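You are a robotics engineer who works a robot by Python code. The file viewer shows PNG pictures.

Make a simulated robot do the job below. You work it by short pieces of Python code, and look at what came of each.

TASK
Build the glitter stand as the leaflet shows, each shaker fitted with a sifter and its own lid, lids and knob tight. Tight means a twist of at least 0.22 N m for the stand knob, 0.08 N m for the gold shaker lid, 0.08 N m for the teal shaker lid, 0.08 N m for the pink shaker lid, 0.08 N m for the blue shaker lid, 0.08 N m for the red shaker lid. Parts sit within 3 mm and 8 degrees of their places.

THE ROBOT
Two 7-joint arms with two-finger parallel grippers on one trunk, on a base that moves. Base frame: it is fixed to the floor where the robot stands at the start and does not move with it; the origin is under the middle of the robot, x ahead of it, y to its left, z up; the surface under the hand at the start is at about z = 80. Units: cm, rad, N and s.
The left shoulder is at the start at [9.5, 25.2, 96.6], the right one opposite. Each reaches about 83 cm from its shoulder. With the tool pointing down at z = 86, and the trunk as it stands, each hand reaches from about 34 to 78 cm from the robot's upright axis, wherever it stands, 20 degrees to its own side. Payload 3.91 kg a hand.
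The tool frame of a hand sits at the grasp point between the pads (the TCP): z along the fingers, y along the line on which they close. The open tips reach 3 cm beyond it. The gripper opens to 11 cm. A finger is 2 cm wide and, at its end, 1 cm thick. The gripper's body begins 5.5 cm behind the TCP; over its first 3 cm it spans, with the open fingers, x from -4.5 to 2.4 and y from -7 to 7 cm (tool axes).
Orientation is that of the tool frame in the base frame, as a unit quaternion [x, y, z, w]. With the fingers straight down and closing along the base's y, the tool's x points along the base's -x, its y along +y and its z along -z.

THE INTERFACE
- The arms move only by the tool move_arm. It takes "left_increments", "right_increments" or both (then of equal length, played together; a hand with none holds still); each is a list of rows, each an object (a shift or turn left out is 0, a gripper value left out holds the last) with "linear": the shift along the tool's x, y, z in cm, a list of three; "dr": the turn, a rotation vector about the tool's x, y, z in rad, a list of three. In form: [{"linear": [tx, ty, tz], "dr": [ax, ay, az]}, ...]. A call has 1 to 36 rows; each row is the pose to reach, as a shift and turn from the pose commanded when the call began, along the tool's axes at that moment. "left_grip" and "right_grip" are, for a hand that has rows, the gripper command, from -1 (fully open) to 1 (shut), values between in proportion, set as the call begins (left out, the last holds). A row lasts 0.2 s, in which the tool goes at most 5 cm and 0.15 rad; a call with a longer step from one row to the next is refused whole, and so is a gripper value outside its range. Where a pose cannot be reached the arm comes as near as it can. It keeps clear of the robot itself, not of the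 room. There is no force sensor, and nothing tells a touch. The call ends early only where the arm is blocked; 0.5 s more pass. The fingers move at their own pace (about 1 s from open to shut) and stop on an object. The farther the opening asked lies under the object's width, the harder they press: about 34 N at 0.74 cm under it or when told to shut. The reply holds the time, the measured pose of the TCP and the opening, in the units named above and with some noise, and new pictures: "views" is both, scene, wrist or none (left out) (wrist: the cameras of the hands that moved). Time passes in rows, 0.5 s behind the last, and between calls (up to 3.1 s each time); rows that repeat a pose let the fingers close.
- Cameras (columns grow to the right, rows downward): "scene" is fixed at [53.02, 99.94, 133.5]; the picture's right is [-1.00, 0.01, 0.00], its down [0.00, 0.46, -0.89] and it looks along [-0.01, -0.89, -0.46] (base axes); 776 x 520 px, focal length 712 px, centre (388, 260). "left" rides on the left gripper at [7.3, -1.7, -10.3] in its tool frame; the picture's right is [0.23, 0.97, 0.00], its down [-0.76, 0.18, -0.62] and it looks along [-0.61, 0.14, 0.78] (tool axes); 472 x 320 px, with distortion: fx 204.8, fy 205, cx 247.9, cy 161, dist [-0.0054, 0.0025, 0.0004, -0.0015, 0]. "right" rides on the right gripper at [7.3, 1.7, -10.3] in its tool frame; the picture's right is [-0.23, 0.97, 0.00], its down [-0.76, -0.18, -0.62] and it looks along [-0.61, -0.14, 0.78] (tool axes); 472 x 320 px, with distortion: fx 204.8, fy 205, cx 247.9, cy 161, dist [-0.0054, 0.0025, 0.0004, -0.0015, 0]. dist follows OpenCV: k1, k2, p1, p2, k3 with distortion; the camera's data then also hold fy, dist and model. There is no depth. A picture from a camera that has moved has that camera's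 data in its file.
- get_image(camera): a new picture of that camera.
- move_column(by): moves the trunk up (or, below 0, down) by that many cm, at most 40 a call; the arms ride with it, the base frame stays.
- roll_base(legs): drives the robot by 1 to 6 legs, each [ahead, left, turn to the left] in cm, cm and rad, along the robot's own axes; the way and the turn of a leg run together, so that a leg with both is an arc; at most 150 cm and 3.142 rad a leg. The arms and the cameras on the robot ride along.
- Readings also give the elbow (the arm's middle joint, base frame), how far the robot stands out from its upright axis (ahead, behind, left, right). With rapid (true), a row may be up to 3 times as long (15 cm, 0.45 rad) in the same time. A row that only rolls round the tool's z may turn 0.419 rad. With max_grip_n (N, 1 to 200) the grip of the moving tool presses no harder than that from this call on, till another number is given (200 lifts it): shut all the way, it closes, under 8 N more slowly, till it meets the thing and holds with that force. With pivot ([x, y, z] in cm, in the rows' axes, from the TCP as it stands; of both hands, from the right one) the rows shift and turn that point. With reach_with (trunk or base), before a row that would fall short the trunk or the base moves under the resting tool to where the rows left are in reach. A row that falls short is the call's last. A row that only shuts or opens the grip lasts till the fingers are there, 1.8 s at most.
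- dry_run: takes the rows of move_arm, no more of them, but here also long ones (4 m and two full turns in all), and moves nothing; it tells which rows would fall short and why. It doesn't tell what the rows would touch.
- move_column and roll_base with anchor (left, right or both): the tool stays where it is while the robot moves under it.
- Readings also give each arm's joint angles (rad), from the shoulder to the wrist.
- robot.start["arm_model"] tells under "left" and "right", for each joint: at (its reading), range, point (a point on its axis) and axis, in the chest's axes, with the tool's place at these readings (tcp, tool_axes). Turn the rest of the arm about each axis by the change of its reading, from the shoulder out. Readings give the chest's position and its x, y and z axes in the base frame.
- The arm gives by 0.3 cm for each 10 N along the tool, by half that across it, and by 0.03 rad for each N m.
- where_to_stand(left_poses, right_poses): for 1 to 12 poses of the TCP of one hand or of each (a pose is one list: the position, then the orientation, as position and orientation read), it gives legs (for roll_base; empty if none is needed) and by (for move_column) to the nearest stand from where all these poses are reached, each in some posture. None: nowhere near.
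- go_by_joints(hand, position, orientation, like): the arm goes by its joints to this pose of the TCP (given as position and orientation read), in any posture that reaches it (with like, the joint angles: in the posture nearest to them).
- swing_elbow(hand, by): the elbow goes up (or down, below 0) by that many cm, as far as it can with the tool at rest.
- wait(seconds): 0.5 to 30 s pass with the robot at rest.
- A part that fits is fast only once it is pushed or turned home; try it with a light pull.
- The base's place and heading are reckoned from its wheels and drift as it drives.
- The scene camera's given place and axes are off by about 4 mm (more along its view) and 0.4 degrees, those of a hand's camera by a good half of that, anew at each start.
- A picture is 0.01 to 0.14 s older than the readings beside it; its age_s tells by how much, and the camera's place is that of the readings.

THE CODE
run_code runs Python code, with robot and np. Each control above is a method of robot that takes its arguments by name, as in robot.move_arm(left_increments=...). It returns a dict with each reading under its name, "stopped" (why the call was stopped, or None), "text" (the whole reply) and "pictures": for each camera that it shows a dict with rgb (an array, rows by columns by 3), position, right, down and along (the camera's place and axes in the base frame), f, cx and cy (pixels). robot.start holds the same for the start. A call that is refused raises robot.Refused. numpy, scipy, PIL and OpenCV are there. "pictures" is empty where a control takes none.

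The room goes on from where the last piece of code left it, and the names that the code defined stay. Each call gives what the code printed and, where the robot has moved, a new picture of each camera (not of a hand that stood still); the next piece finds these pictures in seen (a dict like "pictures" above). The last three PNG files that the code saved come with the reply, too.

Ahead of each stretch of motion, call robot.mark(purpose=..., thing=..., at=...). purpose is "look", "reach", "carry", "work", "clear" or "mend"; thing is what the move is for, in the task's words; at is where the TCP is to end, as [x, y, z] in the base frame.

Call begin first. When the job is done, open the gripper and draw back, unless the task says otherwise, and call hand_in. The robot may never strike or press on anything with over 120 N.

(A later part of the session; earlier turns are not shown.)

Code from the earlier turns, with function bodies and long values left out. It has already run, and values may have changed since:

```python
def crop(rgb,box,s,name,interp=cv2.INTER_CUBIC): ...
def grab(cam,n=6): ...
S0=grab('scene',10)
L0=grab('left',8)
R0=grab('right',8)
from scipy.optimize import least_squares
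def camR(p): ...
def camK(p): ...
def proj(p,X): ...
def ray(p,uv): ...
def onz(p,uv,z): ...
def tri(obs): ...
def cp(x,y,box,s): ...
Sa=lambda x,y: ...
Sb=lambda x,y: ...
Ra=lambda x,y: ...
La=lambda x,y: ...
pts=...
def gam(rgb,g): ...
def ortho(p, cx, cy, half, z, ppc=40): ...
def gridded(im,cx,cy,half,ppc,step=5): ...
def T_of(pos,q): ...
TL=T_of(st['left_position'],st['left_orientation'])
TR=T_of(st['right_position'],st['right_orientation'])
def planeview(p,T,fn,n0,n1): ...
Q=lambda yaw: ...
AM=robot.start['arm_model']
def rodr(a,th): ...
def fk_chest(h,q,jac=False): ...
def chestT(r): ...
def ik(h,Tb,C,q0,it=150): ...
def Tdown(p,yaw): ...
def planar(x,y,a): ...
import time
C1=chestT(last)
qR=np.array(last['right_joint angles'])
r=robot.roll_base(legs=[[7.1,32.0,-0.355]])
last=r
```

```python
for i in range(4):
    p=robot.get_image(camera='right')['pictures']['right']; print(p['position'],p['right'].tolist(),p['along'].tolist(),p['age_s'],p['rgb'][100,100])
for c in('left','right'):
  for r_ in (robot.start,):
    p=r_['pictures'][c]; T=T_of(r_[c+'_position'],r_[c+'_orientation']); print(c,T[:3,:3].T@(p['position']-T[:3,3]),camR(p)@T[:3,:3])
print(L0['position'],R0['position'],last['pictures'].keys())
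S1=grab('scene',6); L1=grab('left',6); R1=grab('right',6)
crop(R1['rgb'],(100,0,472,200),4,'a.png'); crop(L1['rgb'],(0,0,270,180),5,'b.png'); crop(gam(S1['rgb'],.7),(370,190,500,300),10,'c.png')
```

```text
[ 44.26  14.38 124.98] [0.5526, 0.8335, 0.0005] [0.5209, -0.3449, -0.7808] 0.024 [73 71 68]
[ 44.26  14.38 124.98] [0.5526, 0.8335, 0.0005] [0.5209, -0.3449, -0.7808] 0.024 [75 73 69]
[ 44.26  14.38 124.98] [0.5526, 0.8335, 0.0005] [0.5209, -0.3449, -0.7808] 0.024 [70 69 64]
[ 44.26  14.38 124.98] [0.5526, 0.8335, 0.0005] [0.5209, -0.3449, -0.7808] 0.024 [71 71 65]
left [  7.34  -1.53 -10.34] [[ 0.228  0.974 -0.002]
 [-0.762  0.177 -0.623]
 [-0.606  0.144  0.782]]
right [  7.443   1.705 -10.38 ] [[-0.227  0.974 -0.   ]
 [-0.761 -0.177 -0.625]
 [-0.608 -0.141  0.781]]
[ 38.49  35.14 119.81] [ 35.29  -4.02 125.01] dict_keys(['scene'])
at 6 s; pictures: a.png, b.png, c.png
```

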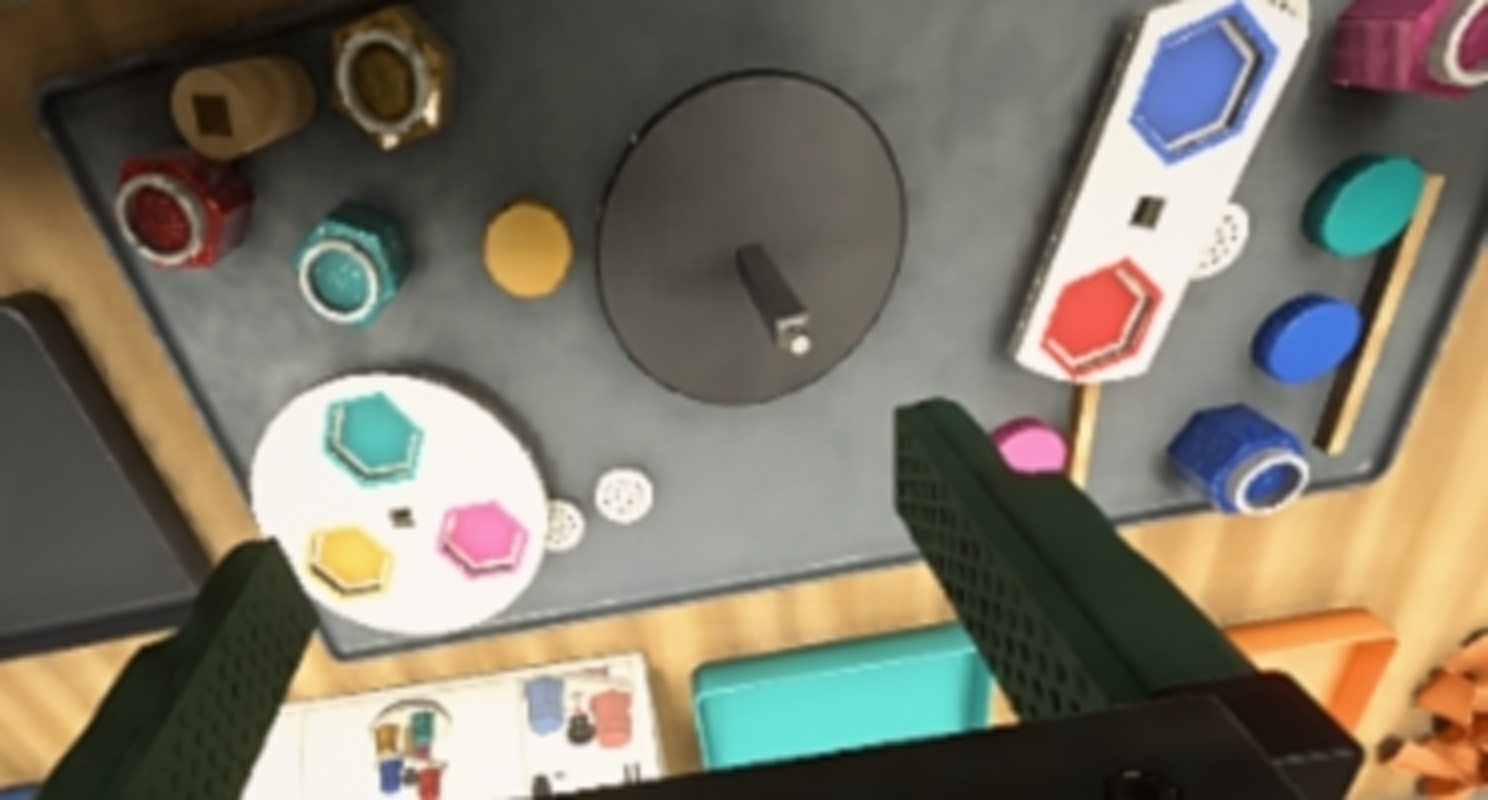

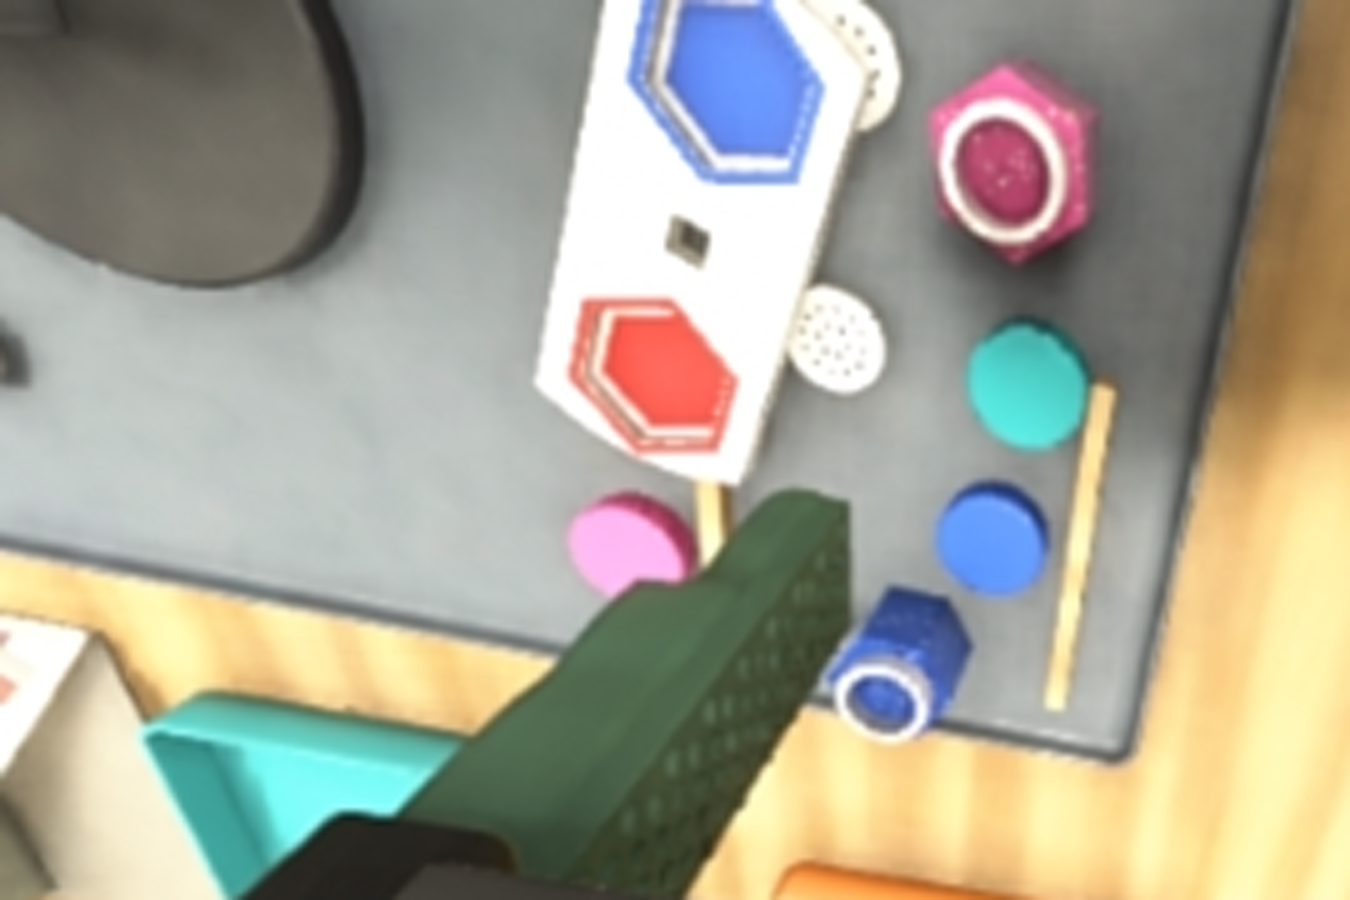

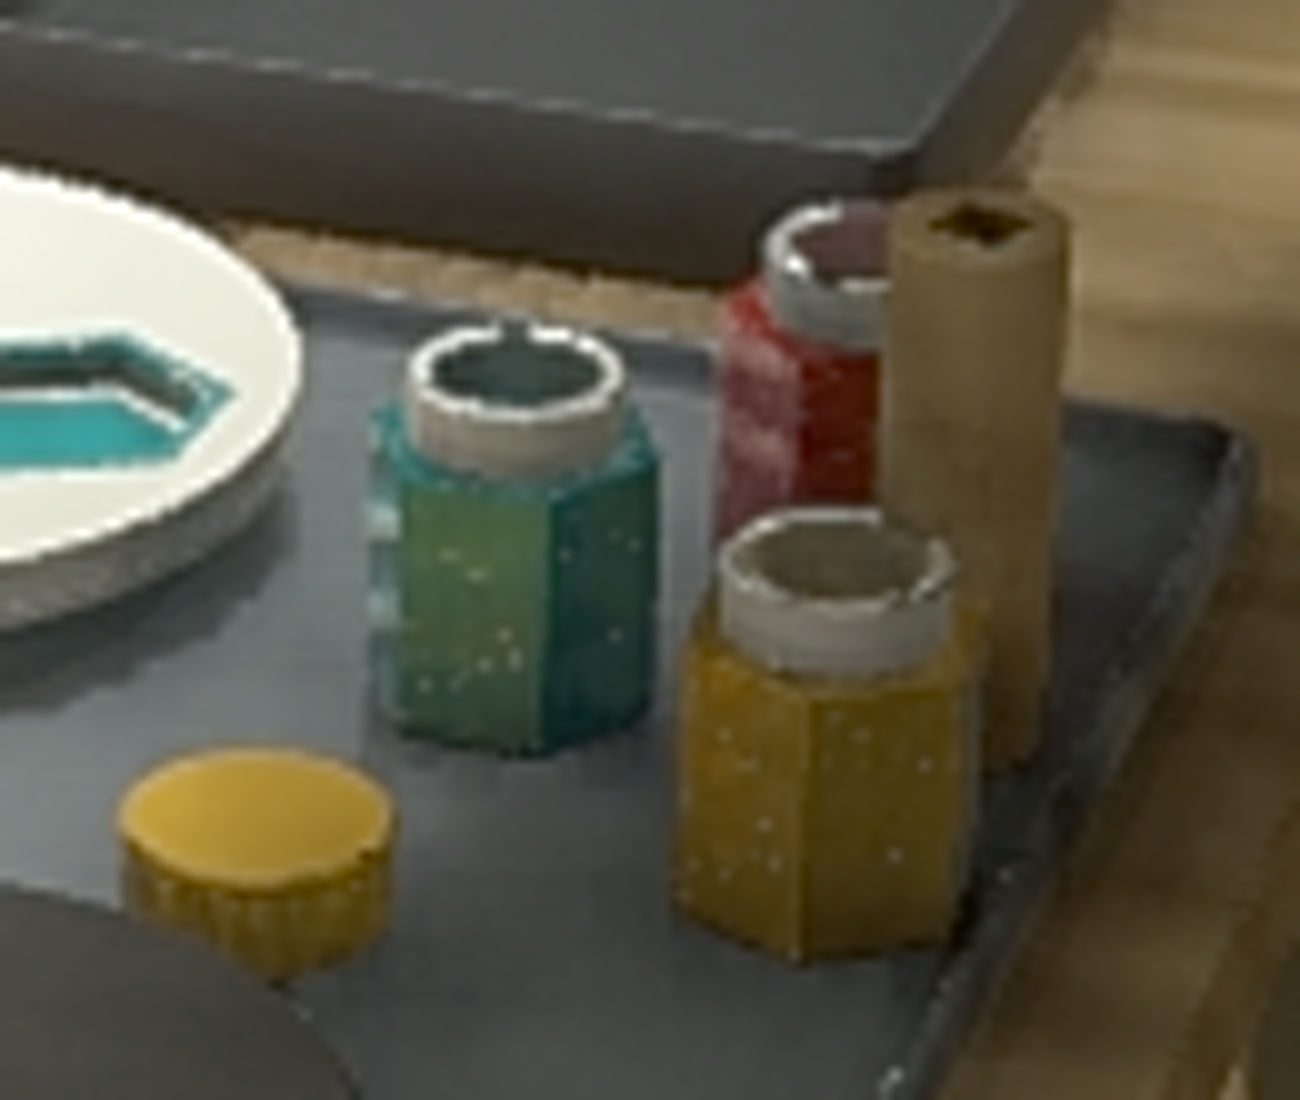

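```python
src=r'''
import numpy as np, cv2
from scipy.spatial.transform import Rotation as Rot
from scipy.ndimage import map_coordinates
from PIL import Image
P={}; P0={}; SG={}
def setp(k,v,s=None):
    P[k]=float(v); P0[k]=float(v); SG[k]=s
FL=np.diag([-1.,1,-1,1])
def Tm(R,t):
    T=np.eye(4); T[:3,:3]=R; T[:3,3]=t; return T
def inv(T): return Tm(T[:3,:3].T,-T[:3,:3].T@T[:3,3])
def orth(R):
    U,_,Vt=np.linalg.svd(R); return U@Vt
def rv(v): return Rot.from_rotvec(v).as_matrix()
def app(T,X): return np.asarray(X)@T[:3,:3].T+T[:3,3]
MOUNT={'right':Tm(orth(np.array([[-0.228,0.974,0],[-0.761,-0.178,-0.624],[-0.607,-0.142,0.782]]).T),[7.3,1.7,-10.3]),
       'left':Tm(orth(np.array([[0.228,0.974,0],[-0.761,0.178,-0.624],[-0.607,0.142,0.782]]).T),[7.3,-1.7,-10.3])}
OBJ={}; VIEWS={}
K6=['x','y','z','rx','ry','yaw']
def addobj(n,typ,x,y,z,yaw=0,rx=0,ry=0,parent=None,sxy=2,sz=None,srot=None,syaw=None,zref=None):
    OBJ[n]=dict(typ=typ,parent=parent,zref=zref)
    for k,v,s in zip(K6,(x,y,z,rx,ry,yaw),(sxy,sxy,sz,srot,srot,syaw)): setp(n+'.'+k,v,s)
def objT(n):
    z=P[n+'.z']+(P[OBJ[n]['zref']] if OBJ[n]['zref'] else 0)
    return Tm(rv([P[n+'.rx'],P[n+'.ry'],0])@rv([0,0,P[n+'.yaw']]),[P[n+'.x'],P[n+'.y'],z])
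def d6(n): return Tm(rv([P[n+'.r%d'%i] for i in range(3)]),[P[n+'.t%d'%i] for i in range(3)])
def add6(n,st,sr):
    for i in range(3): setp(n+'.t%d'%i,0,st); setp(n+'.r%d'%i,0,sr)
def addview(n,p,cam,objs,grip=11,pre=False,hands=None,noise=(0.03,0.0007)):
    T=Tm(orth(np.array([p['right'],p['down'],p['along']],float).T),p['position'])
    img=p.get('f32',p['rgb']).astype(np.float32)
    VIEWS[n]=dict(n=n,p=p,img=img,cam=cam,T0=T,objs=list(objs),grip=grip,pre=pre,hands=hands or {},blocks=[],mask=None,skip=set())
    if cam!='scene': add6('v'+n,*noise)
    return VIEWS[n]
def preT(): return Tm(rv([0,0,P['pre.a']]),[P['pre.x'],P['pre.y'],P['pre.z']])
def toolT(v):
    T=v['T0']@inv(MOUNT[v['cam']])@d6('v'+v['n'])
    return preT()@T if v['pre'] else T
def camT(v):
    if v['cam']=='scene': return v['T0']@d6('scene')
    return toolT(v)@MOUNT[v['cam']]@d6(v['cam'])
def parentT(n,v):
    pa=OBJ[n]['parent']
    if pa is None: return np.eye(4)
    return (toolT(v) if v['cam']==pa else v['hands'][pa][0])@FL
def worldT(n,v): return parentT(n,v)@objT(n)
def pc(p,c):
    x=c[:,0]/c[:,2]; y=c[:,1]/c[:,2]; d=p.get('dist')
    if d is not None:
        k1,k2,p1,p2,k3=d; r2=x*x+y*y; f=1+k1*r2+k2*r2**2+k3*r2**3
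        x,y=x*f+2*p1*x*y+p2*(r2+2*x*x), y*f+p1*(r2+2*y*y)+2*p2*x*y
    return np.stack([p['f']*x+p['cx']-.5,p.get('fy',p['f'])*y+p['cy']-.5],1)
def vproj(v,X): return pc(v['p'],app(inv(camT(v)),np.atleast_2d(X)))
def vray(v,uv):
    p=v['p']; uv=np.atleast_2d(np.array(uv,float))+.5; d=p.get('dist')
    K=np.array([[p['f'],0,p['cx']],[0,p.get('fy',p['f']),p['cy']],[0,0,1.]])
    n=cv2.undistortPoints(uv.reshape(-1,1,2),K,np.array(d) if d is not None else None).reshape(-1,2)
    T=camT(v); w=np.c_[n,np.ones(len(n))]@T[:3,:3].T; return T[:3,3],w/np.linalg.norm(w,axis=1,keepdims=True)
def vonz(v,uv,z):
    c,w=vray(v,uv); return np.squeeze(c+w*((z-c[2])/w[:,2])[:,None])
# ---- shapes
def circ(r,z,n=48,a0=0,a1=2*np.pi,c=(0,0)):
    a=a0+(np.arange(n)+.5)/n*(a1-a0); return np.c_[c[0]+r*np.cos(a),c[1]+r*np.sin(a),np.full(n,z)],np.c_[-np.sin(a),np.cos(a),np.zeros(n)]
def seg(a,b,n=6,m=.15):
    a=np.array(a,float);b=np.array(b,float); t=np.linspace(m,1-m,n)[:,None]; d=b-a
    return a+t*d,np.tile(d/np.linalg.norm(d),(n,1))
def cat(L): return np.vstack([l[0] for l in L]),np.vstack([l[1] for l in L])
def verts(k,ap,c=(0,0),a0=0):
    a=a0+(np.arange(k)+.5)*2*np.pi/k; R=ap/np.cos(np.pi/k); return np.c_[c[0]+R*np.cos(a),c[1]+R*np.sin(a)]
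def poly(k,ap,z,c=(0,0),n=6,a0=0,m=.2):
    V=verts(k,ap,c,a0); return cat([seg([*V[i],z],[*V[(i+1)%k],z],n,m) for i in range(k)])
def vedges(k,ap,z0,z1,n=6): return cat([seg([*v,z0],[*v,z1],n) for v in verts(k,ap)])
def sil(r,z0,z1,C,r0,n=5):
    d=np.hypot(C[0],C[1]); a=np.arctan2(C[1],C[0]); b=np.arccos(min(r0/d,0.999))
    return cat([seg([r*np.cos(a+s*b),r*np.sin(a+s*b),z0],[r*np.cos(a+s*b),r*np.sin(a+s*b),z1],n,.2) for s in(1,-1)])
def prism(k,ap,z0,z1,c=(0,0),a0=0):
    a=a0+np.arange(k)*2*np.pi/k; A=np.c_[np.cos(a),np.sin(a),np.zeros(k)]
    return np.vstack([A,[0,0,1],[0,0,-1]]),np.r_[ap+A[:,:2]@np.array(c),z1,-z0]
def cyl(r,z0,z1): return prism(32,r*0.996,z0,z1)
def box(x0,x1,y0,y1,z0,z1): return np.vstack([np.eye(3),-np.eye(3)]),np.array([x1,y1,z1,-x0,-y0,-z0],float)
def pk1(D): return [(D['t1.rp']*np.cos(a),D['t1.rp']*np.sin(a)) for a in(0,-2*np.pi/3,2*np.pi/3)]  # teal, pink, gold
def pk2(D): return [(D['t2.rp'],0),(-D['t2.rp'],0)]  # red, blue
def model(typ,D,C):
    E={};S=[]
    if typ=='base':
        h=D['b.h'];E['top']=circ(D['b.r'],h,90);E['bot']=circ(D['b.r'],0,90)
        E['post']=vedges(4,D['b.s'],h,D['b.hp'],14);E['ptop']=poly(4,D['b.s'],D['b.hp'],n=3,m=.3);E['stud']=circ(D['b.rs'],D['b.hs'],12)
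        S=[cyl(D['b.r'],0,h),prism(4,D['b.s'],h,D['b.hp']),cyl(D['b.rs'],h,D['b.hs'])]
    elif typ=='t1':   # origin on the top face
        E['top']=circ(D['t1.r'],0,100);E['bot']=circ(D['t1.r'],-D['t.h'],100)
        E['ring']=cat([poly(6,D['t.ao'],0,c) for c in pk1(D)]);E['hole']=poly(4,D['t.s'],0,n=4,m=.3)
        S=[prism(64,D['t1.r'],-D['t.h'],0)]
    elif typ=='t2':
        R=D['t2.r'];w=D['t2.w'];a=np.arcsin(P['t2.w']/P['t2.r']);L=np.sqrt(P['t2.r']**2-P['t2.w']**2)
        for k,z in(('top',0),('bot',-D['t.h'])):
            E[k]=cat([circ(R,z,12,-a*.85,a*.85),circ(R,z,12,np.pi-a*.85,np.pi+a*.85),seg([-L,w,z],[L,w,z],24,.04),seg([-L,-w,z],[L,-w,z],24,.04)])
        E['ring']=cat([poly(6,D['t.ao'],0,c) for c in pk2(D)]);E['hole']=poly(4,D['t.s'],0,n=4,m=.3)
        A,b=prism(64,R,-D['t.h'],0);S=[(np.vstack([A,[0,1,0],[0,-1,0]]),np.r_[b,w,w])]
    elif typ in('jar','jars','jarl'):
        a=D['j.a'];hb=D['j.hb'];h=D['j.h']
        E['sh']=poly(6,a,hb,n=5);E['bot']=poly(6,a,0,n=5);E['ve']=vedges(6,a,0,hb)
        S=[prism(6,a,0,hb)]
        if typ!='jarl':
            E['no']=circ(D['j.ro'],h,36);E['ns']=sil(D['j.ro'],hb,h,C,P['j.ro'],3);S.append(cyl(D['j.ro'],hb,h))
        if typ=='jar': E['ni']=circ(D['j.ri'],h,36)
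    elif typ=='lid':
        r=D['l.r'];h=D['l.h'];E['top']=circ(r,h,40);E['bot']=circ(r,0,40);E['sil']=sil(r,0,h,C,P['l.r'],4);S=[cyl(r,0,h)]
    elif typ=='sif':
        E['top']=circ(D['s.r'],D['s.h'],36);S=[cyl(D['s.r'],D['s.h']-.2,D['s.h']),cyl(D['s.r']-.35,0,D['s.h'])]
    elif typ=='knob':
        r=D['k.r'];E['hi']=circ(r,D['k.h2'],36);E['lo']=circ(r,D['k.h1'],36);E['sil']=sil(r,D['k.h1'],D['k.h2'],C,P['k.r'],3);E['bot']=circ(D['k.rs'],0,24);E['ssil']=sil(D['k.rs'],0,D['k.h1'],C,P['k.rs'],4)
        S=[cyl(r,D['k.h1'],D['k.h2']),cyl(r-.3,D['k.h1'],D['k.h2']+.3),cyl(D['k.rs'],0,D['k.h1'])]
    elif typ=='spc':
        r=D['p.r'];h=D['p.h'];E['top']=circ(r,h,32);E['bot']=circ(r,0,32);E['sil']=sil(r,0,h,C,P['p.r'],14);E['hole']=poly(4,D['p.s'],h,n=5,m=.25);S=[cyl(r,0,h)]
    elif typ=='bat':
        l,w,h=D['w.l'],D['w.w'],D['w.h']
        E['top']=cat([seg([-l,s*w,h],[l,s*w,h],20,.04) for s in(1,-1)]+[seg([s*l,-w,h],[s*l,w,h],2,.35) for s in(1,-1)]);E['bot']=cat([seg([-l,s*w,0],[l,s*w,0],20,.04) for s in(1,-1)]);S=[box(-l,l,-w,w,0,h)]
    return E,S
DIMS={'base':['b.h','b.r','b.s','b.hp','b.rs','b.hs'],'t1':['t1.r','t.h','t1.rp','t.ao','t.s'],'t2':['t2.r','t2.w','t.h','t2.rp','t.ao','t.s'],
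'jar':['j.a','j.hb','j.h','j.ro','j.ri'],'jars':['j.a','j.hb','j.h','j.ro'],'jarl':['j.a','j.hb'],'lid':['l.r','l.h'],'sif':['s.r','s.h'],'knob':['k.r','k.h1','k.h2','k.rs'],'spc':['p.r','p.h','p.s'],'bat':['w.l','w.w','w.h']}
def gripsolids(g,m=0.15):
    g=g/2;S=[box(-2.4-m,2.4+m,-5.4-m,5.4+m,-9,-5.7+m),box(-4.5,2.9,-6,6,-20,-8.3)]
    for s in(1,-1):
        for (t,z0,z1,w) in((1.0,-0.1,3,1.0),(1.55,-5.5,0.1,1.1),(2,-6,-4.4,1.3)):
            y=sorted([s*(g-m),s*(g+t+m)]);S.append(box(-w-m,w+m,y[0],y[1],z0-m,z1+m))
    return S
def solids(v):
    out=[]
    for n in v['objs']:
        T=worldT(n,v);Ti=inv(T)
        for A,b in model(OBJ[n]['typ'],P,app(Ti,camT(v)[:3,3]))[1]: out.append((A@Ti[:3,:3],b-A@Ti[:3,3],n))
    H=dict(v['hands'])
    if v['cam']!='scene': H[v['cam']]=(toolT(v),v['grip'])
    for h,(T,g) in H.items():
        Ti=inv(T)
        for A,b in gripsolids(g): out.append((A@Ti[:3,:3],b-A@Ti[:3,3],'grip'))
    return out
def visible(C,X,SS,own):
    ok=np.ones(len(X),bool);d=X-C;L=np.linalg.norm(d,axis=1)
    for A,b,n in SS:
        bb=b-0.012 if n==own else b+0.03
        num=(bb-A@C)[None,:];den=d@A.T
        with np.errstate(divide='ignore',invalid='ignore'): t=num/den
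        t0=np.where(den<0,t,-np.inf).max(1);t1=np.where(den>0,t,np.inf).min(1)
        ok&=~((np.maximum(t0,0)<np.minimum(t1,1-(0.0 if n==own else 0.25)/L)))
    return ok
def predicted(v,n,SS=None):
    SS=SS or solids(v);T=worldT(n,v);Tc=camT(v);C=Tc[:3,3];Cl=app(inv(T),C);typ=OBJ[n]['typ']
    E,_=model(typ,P,Cl);keys=list(E);X=np.vstack([E[k][0] for k in keys]);Tg=np.vstack([E[k][1] for k in keys]);lab=np.concatenate([[k]*len(E[k][0]) for k in keys])
    Xw=app(T,X);c=app(inv(Tc),Xw);ok=c[:,2]>2;c[~ok,2]=2
    uv=pc(v['p'],c);Hh,W=v['img'].shape[:2]
    ok&=(uv[:,0]>3)&(uv[:,0]<W-4)&(uv[:,1]>3)&(uv[:,1]<Hh-4)&(np.hypot(c[:,0],c[:,1])<2*c[:,2])
    if ok.any(): ok[ok]=visible(C,Xw[ok],SS,n)
    if v['mask'] is not None and ok.any(): ok[ok]=~v['mask'][uv[ok,1].astype(int),uv[ok,0].astype(int)]
    for k in keys:
        if (n,k) in v['skip'] or (typ,k) in v['skip']: ok&=lab!=k
    t2=pc(v['p'],app(inv(Tc@np.eye(4)),app(T,X+0.02*Tg)))-uv;tl=np.linalg.norm(t2,axis=1)+1e-9;nr=np.c_[t2[:,1],-t2[:,0]]/tl[:,None]
    return dict(X=X,uv=uv,nr=nr,ok=ok,lab=lab,Cl=Cl,keys=keys)
def measure(v,W=2.5,objs=None,gmin=7,sep=2.2):
    SS=solids(v);objs=v['objs'] if objs is None else objs
    v['blocks']=[b for b in v['blocks'] if b['n'] not in objs]
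    for n in objs:
        if n in v['skip'] or n not in v['objs']: continue
        q=predicted(v,n,SS);ok=q['ok']
        if ok.sum()<4: continue
        idx=np.where(ok)[0];uv=q['uv'][idx];nr=q['nr'][idx];lab=q['lab'][idx]
        # drop samples that have a parallel edge close by
        d=uv[None]-uv[:,None];dn=np.abs((d*nr[:,None]).sum(2));dt=np.abs(d[...,0]*nr[:,None,1]-d[...,1]*nr[:,None,0])
        close=((dn<sep)&(dt<2.5)&(np.abs(nr@nr.T)>.85)&(lab[:,None]!=lab[None])).any(1)
        s=np.arange(-W-1,W+1.01,.25);tg=np.c_[-nr[:,1],nr[:,0]];prof=0
        for o in(-.7,0,.7):
            pp=uv[:,None]+s[None,:,None]*nr[:,None]+o*tg[:,None]
            prof=prof+cv2.remap(v['img'],pp[...,0].astype(np.float32),pp[...,1].astype(np.float32),cv2.INTER_CUBIC,borderMode=cv2.BORDER_REPLICATE)/3
        g=np.linalg.norm(prof[:,4:]-prof[:,:-4],axis=2);sc=s[2:-2]
        pk=np.zeros_like(g,bool);pk[:,1:-1]=(g[:,1:-1]>=g[:,:-2])&(g[:,1:-1]>g[:,2:]);pk&=np.abs(sc)[None]<=W
        score=np.where(pk,np.sqrt(g)*np.exp(-.5*(sc/(W*.8))**2)[None],0);j=score.argmax(1).clip(1,g.shape[1]-2);ar=np.arange(len(j))
        a,b,c=g[ar,j-1],g[ar,j],g[ar,j+1];off=sc[j]+.25*.5*(a-c)/np.minimum(a-2*b+c,-1e-6)
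        good=(score.max(1)>0)&(b>gmin)&~close
        if good.sum()<4: continue
        typ=OBJ[n]['typ'];B={}
        for k in DIMS[typ]:
            D=dict(P);D[k]+=1e-3;E,_=model(typ,D,q['Cl']);B[k]=((np.vstack([E[kk][0] for kk in q['keys']])-q['X'])/1e-3)[idx][good]
        v['blocks'].append(dict(n=n,X=q['X'][idx][good],B=B,D0={k:P[k] for k in B},m=(uv+off[:,None]*nr)[good],nr=nr[good],w=np.minimum(1,b[good]/30.),lab=lab[good]))
def blockres(v,b,jac=False):
    n=b['n'];X=b['X']+sum(b['B'][k]*(P[k]-b['D0'][k]) for k in b['B'])
    Tp=parentT(n,v);To=objT(n);Tc=camT(v);Xp=app(To,X);Xw=app(Tp,Xp);c=app(inv(Tc),Xw);uv=pc(v['p'],c)
    r=((uv-b['m'])*b['nr']).sum(1)
    if not jac: return r
    gc=np.stack([((pc(v['p'],c+1e-4*np.eye(3)[i])-uv)*b['nr']).sum(1)/1e-4 for i in range(3)],1)
    gw=gc@Tc[:3,:3].T;gp=gw@Tp[:3,:3];J={}
    cr=np.cross(Xp-To[:3,3],gp)
    for i,k in enumerate('xyz'): J[n+'.'+k]=gp[:,i]
    if OBJ[n]['zref']: J[OBJ[n]['zref']]=gp[:,2]
    J[n+'.rx']=cr[:,0];J[n+'.ry']=cr[:,1];J[n+'.yaw']=cr@To[:3,2]
    gl=gp@To[:3,:3]
    for k in b['B']: J[k]=(gl*b['B'][k]).sum(1)
    cc=np.cross(c,gc)
    for i in range(3): J[v['cam']+'.t%d'%i]=-gc[:,i];J[v['cam']+'.r%d'%i]=-cc[:,i]
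    if v['cam']!='scene' and OBJ[n]['parent']!=v['cam']:
        Tt=toolT(v);gt=gw@Tt[:3,:3];ct=np.cross(app(inv(Tt),Xw),gt)
        for i in range(3): J['v'+v['n']+'.t%d'%i]=-gt[:,i];J['v'+v['n']+'.r%d'%i]=-ct[:,i]
        if v['pre']:
            for i,k in enumerate('xyz'): J['pre.'+k]=-gw[:,i]
            J['pre.a']=-np.cross(Xw-preT()[:3,3],gw)[:,2]
    return r,J
COV={}
def solve(views=None,free=None,it=4,sig=0.8,cs=0.5,objs=None):
    views=[VIEWS[k] for k in(views or VIEWS)]
    for _ in range(it):
        L=[(v,b,*blockres(v,b,True)) for v in views for b in v['blocks'] if objs is None or b['n'] in objs]
        names=sorted({k for _,_,_,J in L for k in J if SG.get(k) and (free is None or free(k))});ix={k:i for i,k in enumerate(names)}
        Hh=np.diag([1/SG[k]**2 for k in names]);g=np.array([(P[k]-P0[k])/SG[k]**2 for k in names])
        for v,b,r,J in L:
            ks=[k for k in J if k in ix]
            if not ks: continue
            A=np.stack([J[k] for k in ks],1);w=b['w']/(1+(r/cs)**2)/sig**2;ii=[ix[k] for k in ks]
            Hh[np.ix_(ii,ii)]+=A.T@(A*w[:,None]);g[ii]+=A.T@(w*r)
        d=-np.linalg.solve(Hh,g)
        for k,x in zip(names,d): P[k]+=x
    Ci=np.linalg.inv(Hh)
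    for k in names: COV[k]=np.sqrt(Ci[ix[k],ix[k]])
    return {v['n']:(lambda r:(len(r),round(float(np.median(np.abs(r))),2)))(np.concatenate([blockres(v,b) for b in v['blocks'] if objs is None or b['n'] in objs]+[np.zeros(1)])) for v in views}
def overlay(v,box,s,name=None,objs=None,g=1.0,meas=False):
    x0,y0,x1,y1=[int(a) for a in box];x0=max(x0,0);y0=max(y0,0)
    im=cv2.resize(np.ascontiguousarray((255*(v['img'][y0:y1,x0:x1]/255.)**g).clip(0,255).astype(np.uint8)),None,fx=s,fy=s,interpolation=cv2.INTER_CUBIC);SS=solids(v)
    for n in(v['objs'] if objs is None else objs):
        q=predicted(v,n,SS)
        for u in q['uv'][q['ok']]: cv2.circle(im,(int((u[0]+.5-x0)*s),int((u[1]+.5-y0)*s)),2 if s>4 else 1,(0,255,0),-1)
    if meas:
        for b in v['blocks']:
            for u in b['m']: cv2.circle(im,(int((u[0]+.5-x0)*s),int((u[1]+.5-y0)*s)),1,(255,0,0),-1)
    if name: Image.fromarray(im).save(name)
    return im
def show(*pre):
    for p in pre: print(p,' '.join('%s=%.3f(%.3f)'%(k[len(p):].lstrip('.'),P[k],COV.get(k,0)) for k in P if k.startswith(p+'.') and SG[k]))
'''
open('vis.py','w').write(src); exec(src)
for k,v_ in {'b.h':1.5,'b.r':7.45,'b.s':.55,'b.hp':12.6,'b.rs':.38,'b.hs':14.0,'t1.r':8.4,'t.h':1.3,'t1.rp':4.75,'t.ao':2.5,'t.s':.62,'t2.r':7.8,'t2.w':3.2,'t2.rp':4.8,
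 'j.a':2.1,'j.hb':5.0,'j.h':6.2,'j.ro':1.7,'j.ri':1.4,'l.r':2.05,'l.h':1.8,'s.r':1.7,'s.h':1.3,'k.r':1.6,'k.h1':2.0,'k.h2':3.2,'k.rs':1.1,'p.r':1.4,'p.h':9.2,'p.s':.62,'w.l':6.5,'w.w':.4,'w.h':1.5}.items(): setp(k,v_,0.4)
setp('tray',80.8,1); add6('scene',1.0,0.015); add6('left',0.2,0.004); add6('right',0.2,0.004)
for k,s in(('x',1),('y',1),('z',0.03),('a',0.02)): setp('pre.'+k,0,s)
for n,p,c,pre in(('S0',S0,'scene',False),('S1',S1,'scene',False),('L0',L0,'left',True),('R0',R0,'right',True),('L1',L1,'left',False),('R1',R1,'right',False)): addview(n,p,c,[],pre=pre)
# first a point bundle from hand-picked points
Rb=lambda x,y:('R1',cp(x,y,(100,0),4)-.5); Lb=lambda x,y:('L1',cp(x,y,(0,0),5)-.5); Sc=lambda x,y:('S1',cp(x,y,(370,190),10)-.5)
nm={id(S0):'S0',id(R0):'R0',id(L0):'L0'}
obs={k:[(nm[id(p)],uv-.5) for p,uv in o] for k,o in pts.items()}
for k,o in {'goldlid':[Rb(527,249)],'posttop':[Rb(799,344)],'teal top':[Rb(338,280)],'gold top':[Rb(379,78)],'lower hole':[Rb(402,517)],'teal pocket':[Rb(373,439)],'pink pocket':[Rb(484,538)],'gold pocket':[Rb(349,561)],'sif1':[Rb(623,495)],
 'upper hole':[Rb(1148,211),Lb(689,241)],'red pocket':[Rb(1103,317),Lb(653,375)],'blue pocket':[Rb(1205,83)],'pinktop':[Lb(1003,170)],'teallid':[Lb(1026,388),Rb(1372,205)],'bluelid':[Lb(991,543),Rb(1312,342)],'sif4':[Lb(837,338)],'pinklid':[Lb(626,548)]}.items(): obs[k]+=o
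obs['bluetop']=[('S0',cp(235,180,(80,310),4)-.5),Lb(881,703),Rb(1272,482)]
obs['redtop']=[('R0',cp(426,165,(140,0),4)-.5),Rb(157,220),Sc(870,245)]
obs['spc']=[('R0',cp(585,107,(140,0),4)-.5),Rb(213,115),Sc(980,225)]
obs['sif2']=[('S0',cp(295,622,(280,190),10)-.5),Rb(558,525)]
ks=list(obs); X0=np.array([tri([(VIEWS[v]['p'],uv+.5) for v,uv in obs[k]])[0] for k in ks])
pn=[k for k in P if k.split('.')[0] in('scene','left','right','pre')]
def f(x):
    for k,a in zip(pn,x): P[k]=a
    X=x[len(pn):].reshape(-1,3); r=[(P[k])/SG[k] for k in pn]
    for k,Xk in zip(ks,X):
        for v,uv in obs[k]: r+=list((vproj(VIEWS[v],Xk)[0]-uv)/0.5)
    return np.array(r)
s=least_squares(f,np.r_[np.zeros(len(pn)),X0.ravel()],loss='soft_l1'); rr=f(s.x); print(np.sqrt(np.mean(rr[len(pn):]**2))*.5)
XP=dict(zip(ks,s.x[len(pn):].reshape(-1,3)))
for k in ks: print(k,XP[k])
show('scene','left','right','pre')
```

```text
0.318557351504975
goldlid [50.82   6.515 82.056]
posttop [56.979 15.267 94.543]
postbase [57.166 15.471 82.083]
teal top [46.614 -0.582 86.112]
gold top [42.114  6.077 86.112]
lower hole [58.243 -7.869 83.263]
teal pocket [53.799 -5.991 83.121]
pink pocket [62.114 -4.871 83.079]
gold pocket [ 58.893 -12.57   83.008]
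sif1 [64.878  3.307 81.553]
sif3 [52.762 33.537 81.603]
upper hole [65.032 31.727 83.104]
red pocket [68.776 28.744 83.288]
blue pocket [61.21  34.757 82.919]
redlid [54.57  40.05  82.067]
knob [57.359 45.254 83.356]
pinktop [64.14  42.818 86.188]
teallid [71.06  40.991 82.136]
bluelid [76.671 38.079 82.086]
pinklid [75.22  23.733 82.074]
sif4 [68.71  34.827 81.727]
bluetop [80.772 33.39  86.219]
redtop [40.567 -5.353 86.091]
spc [39.654  0.879 89.208]
sif2 [64.498 -1.176 81.549]
scene t0=0.124(0.000) r0=-0.006(0.000) t1=0.283(0.000) r1=0.003(0.000) t2=-0.733(0.000) r2=0.005(0.000)
left t0=-0.059(0.000) r0=-0.007(0.000) t1=0.038(0.000) r1=-0.002(0.000) t2=-0.028(0.000) r2=0.003(0.000)
right t0=0.031(0.000) r0=-0.000(0.000) t1=-0.042(0.000) r1=0.004(0.000) t2=0.025(0.000) r2=-0.003(0.000)
pre x=-0.227(0.000) y=0.162(0.000) z=0.013(0.000) a=-0.003(0.000)
at 6 s; pictures: none, as the robot has not moved
```

```python
setp('tray',80.3,1)
for k,v_ in {'b.h':1.5,'b.hp':12.7,'b.hs':14.2,'j.hb':4.7,'j.h':5.83,'l.h':1.8,'s.h':1.25,'k.h1':1.8,'k.h2':3.0,'p.h':8.9}.items(): setp(k,v_,0.4)
def ontray(n,typ,xy,yaw=None): addobj(n,typ,xy[0],xy[1],0,yaw or 0,zref='tray',syaw=None if yaw is None else 0.5)
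ang=lambda a,b:np.arctan2(*(np.array(a)-np.array(b))[1::-1])
ontray('base','base',XP['posttop'],-0.3)
addobj('t1','t1',*XP['lower hole'][:2],83.1,ang(XP['teal pocket'],XP['lower hole']),sz=1,srot=.1,syaw=.3)
addobj('t2','t2',*XP['upper hole'],ang(XP['red pocket'],XP['blue pocket']),rx=-.024,ry=-.031,sz=1,srot=.1,syaw=.3)
for n,k in(('gold','gold top'),('teal','teal top'),('pink','pinktop'),('blue','bluetop'),('red','redtop')): ontray(n,'jar',XP[k],0.01)
for n in('gold','teal','pink','blue','red'): ontray(n+'L','lid',XP[n+'lid'])
for i in(1,2,3,4): ontray('sif%d'%i,'sif',XP['sif%d'%i])
p5=vonz(VIEWS['S0'],cp(1050,665,(160,315),7),81.55); ontray('sif5','sif',p5)
ontray('knob','knob',XP['knob']); ontray('spc','spc',XP['spc'],0.01)
a=vonz(VIEWS['L1'],cp(1103,384,(0,0),5),81.8); b=vonz(VIEWS['L1'],cp(1056,709,(0,0),5),81.8); print(a,b,p5)
ontray('bat1','bat',(a+b)/2,ang(b,a)); setp('w.l',np.linalg.norm(a-b)/2,.4)
e=vonz(VIEWS['S0'],cp(97,222,(160,315),7),81.8); ontray('bat2','bat',e-(b-a)/2,ang(b,a)); print(e)
ALL=list(OBJ)
for v in VIEWS.values(): v['objs']=list(ALL)
VIEWS['S0']['hands']={'left':(TL,11),'right':(TR,11)}
def scan_yaw(n,views,period,N=20):
    best=[]
    for a in np.arange(N)/N*period:
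        P[n+'.yaw']=a; sc=0
        for vn in views:
            v=VIEWS[vn]; q=predicted(v,n); ok=q['ok']&np.isin(q['lab'],['sh','bot','ve','hole','post','ptop'])
            if ok.sum()==0: continue
            uv=q['uv'][ok];nr=q['nr'][ok]
            g=lambda u:cv2.remap(v['img'],u[None,:,0].astype(np.float32),u[None,:,1].astype(np.float32),cv2.INTER_LINEAR)[0]
            sc+=np.sqrt(np.linalg.norm(g(uv+.8*nr)-g(uv-.8*nr),axis=1)).mean()
        best.append(sc)
    a=np.argmax(best)/N*period; P[n+'.yaw']=P0[n+'.yaw']=a; return a,np.round(best,1)
for n in('gold','teal','pink','blue','red'): print(n,scan_yaw(n,list(VIEWS),np.pi/3))
print(scan_yaw('spc',['R0','R1'],np.pi/2)); print(scan_yaw('base',['R0','R1','L0','S1'],np.pi/2))
overlay(VIEWS['S1'],(80,190,500,490),3,'a.png'); overlay(VIEWS['R1'],(100,0,472,180),4,'b.png'); overlay(VIEWS['L0'],(0,0,320,200),4,'c.png');
```

```text
[71.515 43.738 81.8  ] [84.909 38.73  81.8  ] [61.033 37.817 81.55 ]
[79.329 25.527 81.8  ]
gold (np.float64(0.7330382858376183), array([17.8, 17.1, 17. , 16.9, 16.9, 16.7, 17. , 17.1, 17.4, 17.7, 18.1, 18.6, 19.6, 19.7, 19.9, 19.9, 19.4, 18.7, 18.1, 18.1], dtype=float32))
teal (np.float64(0.10471975511965977), array([24.8, 26. , 26.7, 26.6, 25. , 23.3, 21.4, 20.8, 20.9, 20.9, 20.1, 20.3, 21.2, 21.6, 21.8, 22. , 22. , 22.4, 23.7, 24.2], dtype=float32))
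pink (np.float64(0.5235987755982988), array([29.9, 29.1, 28.9, 29.8, 31.3, 33.7, 34.6, 34.5, 34.2, 35. , 36.1, 34.5, 33.8, 33. , 32. , 31.7, 31. , 30.8, 30.3, 30.3], dtype=float32))
blue (np.float64(0.6806784082777885), array([21.2, 21.5, 21.6, 21.2, 21.3, 20.8, 20.1, 20. , 19.9, 20.6, 21.1, 21.6, 22.4, 22.4, 22.1, 21.5, 21.4, 21.3, 20.8, 20.8], dtype=float32))
red (np.float64(0.47123889803846897), array([19. , 19.5, 18.6, 19.2, 19.7, 20. , 21.2, 21.9, 22.4, 22.7, 21.9, 20.6, 19.5, 18.9, 18.2, 18.4, 18.5, 17.8, 17.5, 17.8], dtype=float32))
(np.float64(0.8639379797371932), array([12. , 12. , 11.9, 11.9, 12.1, 12.2, 12.6, 13. , 13.4, 13.9, 14. , 14.3, 14.3, 14.2, 14.1, 13.5, 13.2, 12.7, 12.4, 12.1], dtype=float32))
(np.float64(1.1780972450961724), array([18.8, 18.8, 18.5, 18.7, 19.1, 19.5, 20. , 20.2, 20.4, 20.7, 20.5, 20.9, 21.4, 21.5, 21.8, 21.8, 21.5, 21. , 20. , 19.3], dtype=float32))
at 6 s; pictures: a.png, b.png, c.png
```

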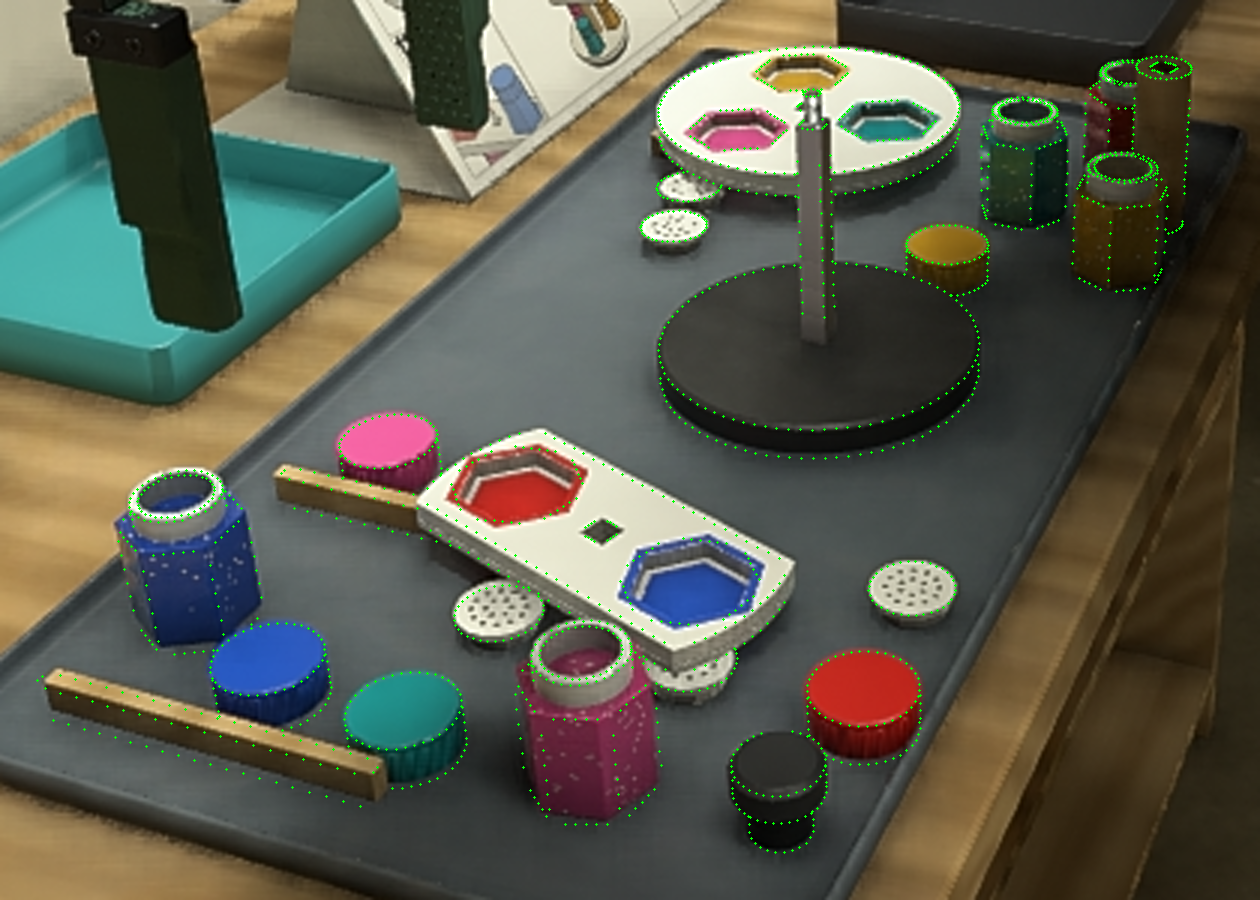

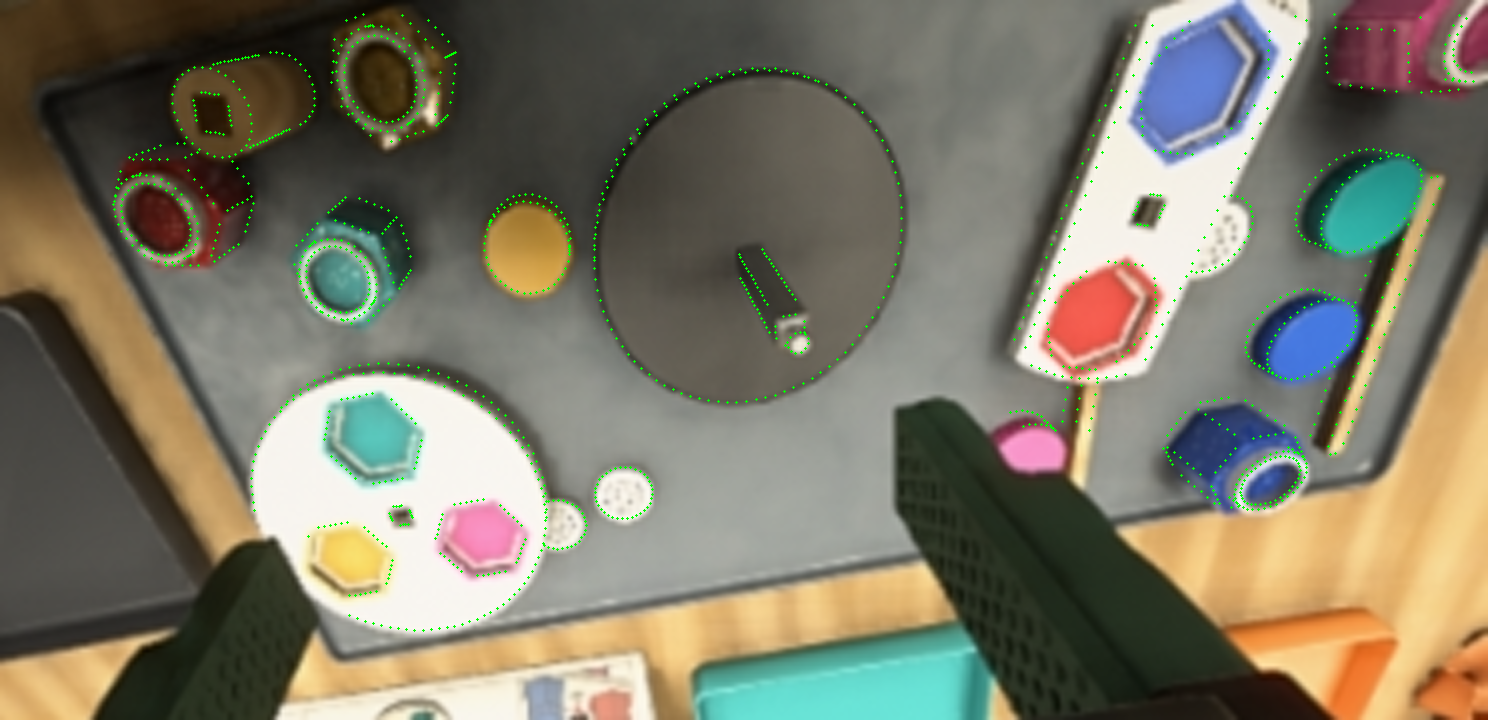

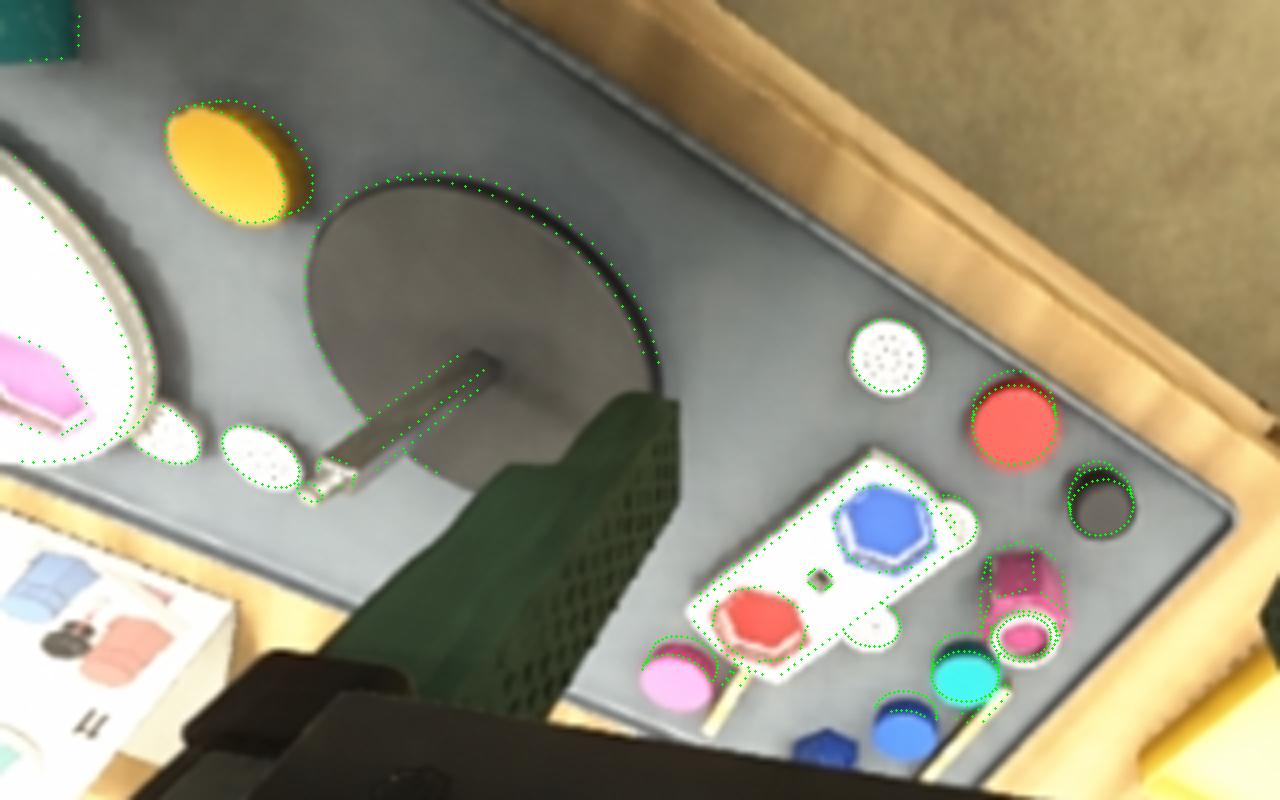

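```python
setp('tray',80.6,1)
for k,v_ in {'b.h':1.25,'b.hp':12.4,'b.hs':13.9,'j.hb':4.4,'j.h':5.53,'l.h':1.5,'s.h':.95,'k.h1':1.6,'k.h2':2.7,'p.h':8.6,'w.h':1.4,'t2.w':3.4}.items(): setp(k,v_,0.4)
for n,z in(('bat1',0),('bat2',0)): pass
t0=time.time()
for W in(3,2.5,2,1.5,1.5):
    for v in VIEWS.values(): measure(v,W)
    print(solve(cs=W/3),time.time()-t0)
show('b','t','t1','t2','j','l','s','k','p','w','scene','left','right','pre'); print(P['tray']); show(*ALL)
overlay(VIEWS['S1'],(80,190,500,490),3,'a.png'); overlay(VIEWS['R1'],(100,0,472,180),4,'b.png'); overlay(VIEWS['L1'],(0,0,260,170),5,'c.png');
```

```text
{'S0': (1442, 0.15), 'S1': (1472, 0.16), 'L0': (712, 0.22), 'R0': (795, 0.17), 'L1': (412, 0.2), 'R1': (1020, 0.14)} 0.8316836357116699
{'S0': (1463, 0.14), 'S1': (1492, 0.15), 'L0': (711, 0.2), 'R0': (810, 0.15), 'L1': (440, 0.19), 'R1': (1022, 0.15)} 1.625716209411621
{'S0': (1470, 0.15), 'S1': (1497, 0.15), 'L0': (710, 0.19), 'R0': (814, 0.15), 'L1': (446, 0.19), 'R1': (1024, 0.14)} 2.2299563884735107
{'S0': (1470, 0.15), 'S1': (1494, 0.15), 'L0': (707, 0.19), 'R0': (805, 0.14), 'L1': (439, 0.18), 'R1': (1021, 0.14)} 2.8339169025421143
{'S0': (1466, 0.15), 'S1': (1493, 0.15), 'L0': (703, 0.18), 'R0': (801, 0.14), 'L1': (441, 0.18), 'R1': (1022, 0.13)} 3.464172840118408
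b h=1.309(0.019) r=7.484(0.040) s=0.588(0.009) hp=12.587(0.075) rs=0.319(0.026) hs=13.901(0.079)
t h=1.147(0.017) ao=2.516(0.015) s=0.593(0.014)
t1 r=8.482(0.047) rp=4.809(0.030) x=58.124(0.175) y=-7.854(0.251) z=83.171(0.241) rx=0.001(0.002) ry=-0.001(0.002) yaw=2.751(0.004)
t2 r=7.859(0.045) w=3.464(0.021) rp=4.809(0.030) x=64.898(0.152) y=31.631(0.141) z=83.134(0.240) rx=-0.009(0.003) ry=-0.038(0.003) yaw=-0.667(0.003)
j a=2.110(0.013) hb=4.450(0.030) h=5.596(0.035) ro=1.716(0.013) ri=1.362(0.011)
l r=2.073(0.012) h=1.543(0.015)
s r=1.721(0.012) h=0.993(0.017)
k r=1.672(0.017) h1=1.714(0.053) h2=2.660(0.044) rs=1.186(0.033)
p r=1.416(0.013) h=8.673(0.060) s=0.625(0.017)
w l=7.038(0.051) w=0.409(0.009) h=1.275(0.017)
scene t0=-0.099(0.232) r0=-0.006(0.001) t1=0.144(0.189) r1=0.006(0.002) t2=-0.702(0.378) r2=0.003(0.001)
left t0=-0.072(0.165) r0=-0.002(0.002) t1=0.011(0.146) r1=-0.004(0.002) t2=-0.008(0.142) r2=-0.000(0.002)
right t0=0.060(0.169) r0=0.005(0.001) t1=-0.021(0.148) r1=0.002(0.002) t2=0.018(0.141) r2=-0.003(0.002)
pre x=-0.248(0.112) y=0.295(0.123) z=-0.010(0.026) a=-0.004(0.001)
80.70216548712509
base x=56.868(0.146) y=15.340(0.164) yaw=1.204(0.022)
t1 r=8.482(0.047) rp=4.809(0.030) x=58.124(0.175) y=-7.854(0.251) z=83.171(0.241) rx=0.001(0.002) ry=-0.001(0.002) yaw=2.751(0.004)
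t2 r=7.859(0.045) w=3.464(0.021) rp=4.809(0.030) x=64.898(0.152) y=31.631(0.141) z=83.134(0.240) rx=-0.009(0.003) ry=-0.038(0.003) yaw=-0.667(0.003)
gold x=42.055(0.165) y=6.127(0.196) yaw=0.790(0.017)
teal x=46.477(0.167) y=-0.505(0.222) yaw=0.151(0.016)
pink x=64.080(0.152) y=42.766(0.151) yaw=0.334(0.009)
blue x=80.696(0.201) y=33.292(0.157) yaw=0.669(0.011)
red x=40.444(0.182) y=-5.213(0.243) yaw=0.475(0.019)
goldL x=50.695(0.155) y=6.532(0.193)
tealL x=70.965(0.169) y=40.971(0.153)
pinkL x=75.188(0.183) y=23.703(0.159)
blueL x=76.575(0.187) y=38.053(0.154)
redL x=54.508(0.141) y=39.995(0.145)
sif1 x=64.685(0.170) y=3.312(0.208)
sif2 x=64.108(0.175) y=-1.170(0.227)
sif3 x=52.663(0.139) y=33.445(0.140)
sif4 x=68.635(0.162) y=34.544(0.146)
sif5 x=61.075(0.147) y=37.694(0.145)
knob x=57.327(0.145) y=45.273(0.160)
spc x=39.525(0.175) y=0.938(0.216) yaw=0.933(0.076)
bat1 x=77.850(0.194) y=41.136(0.160) yaw=-0.364(0.004)
bat2 x=72.798(0.188) y=28.007(0.155) yaw=-0.357(0.010)
at 6 s; pictures: a.png, b.png, c.png
```

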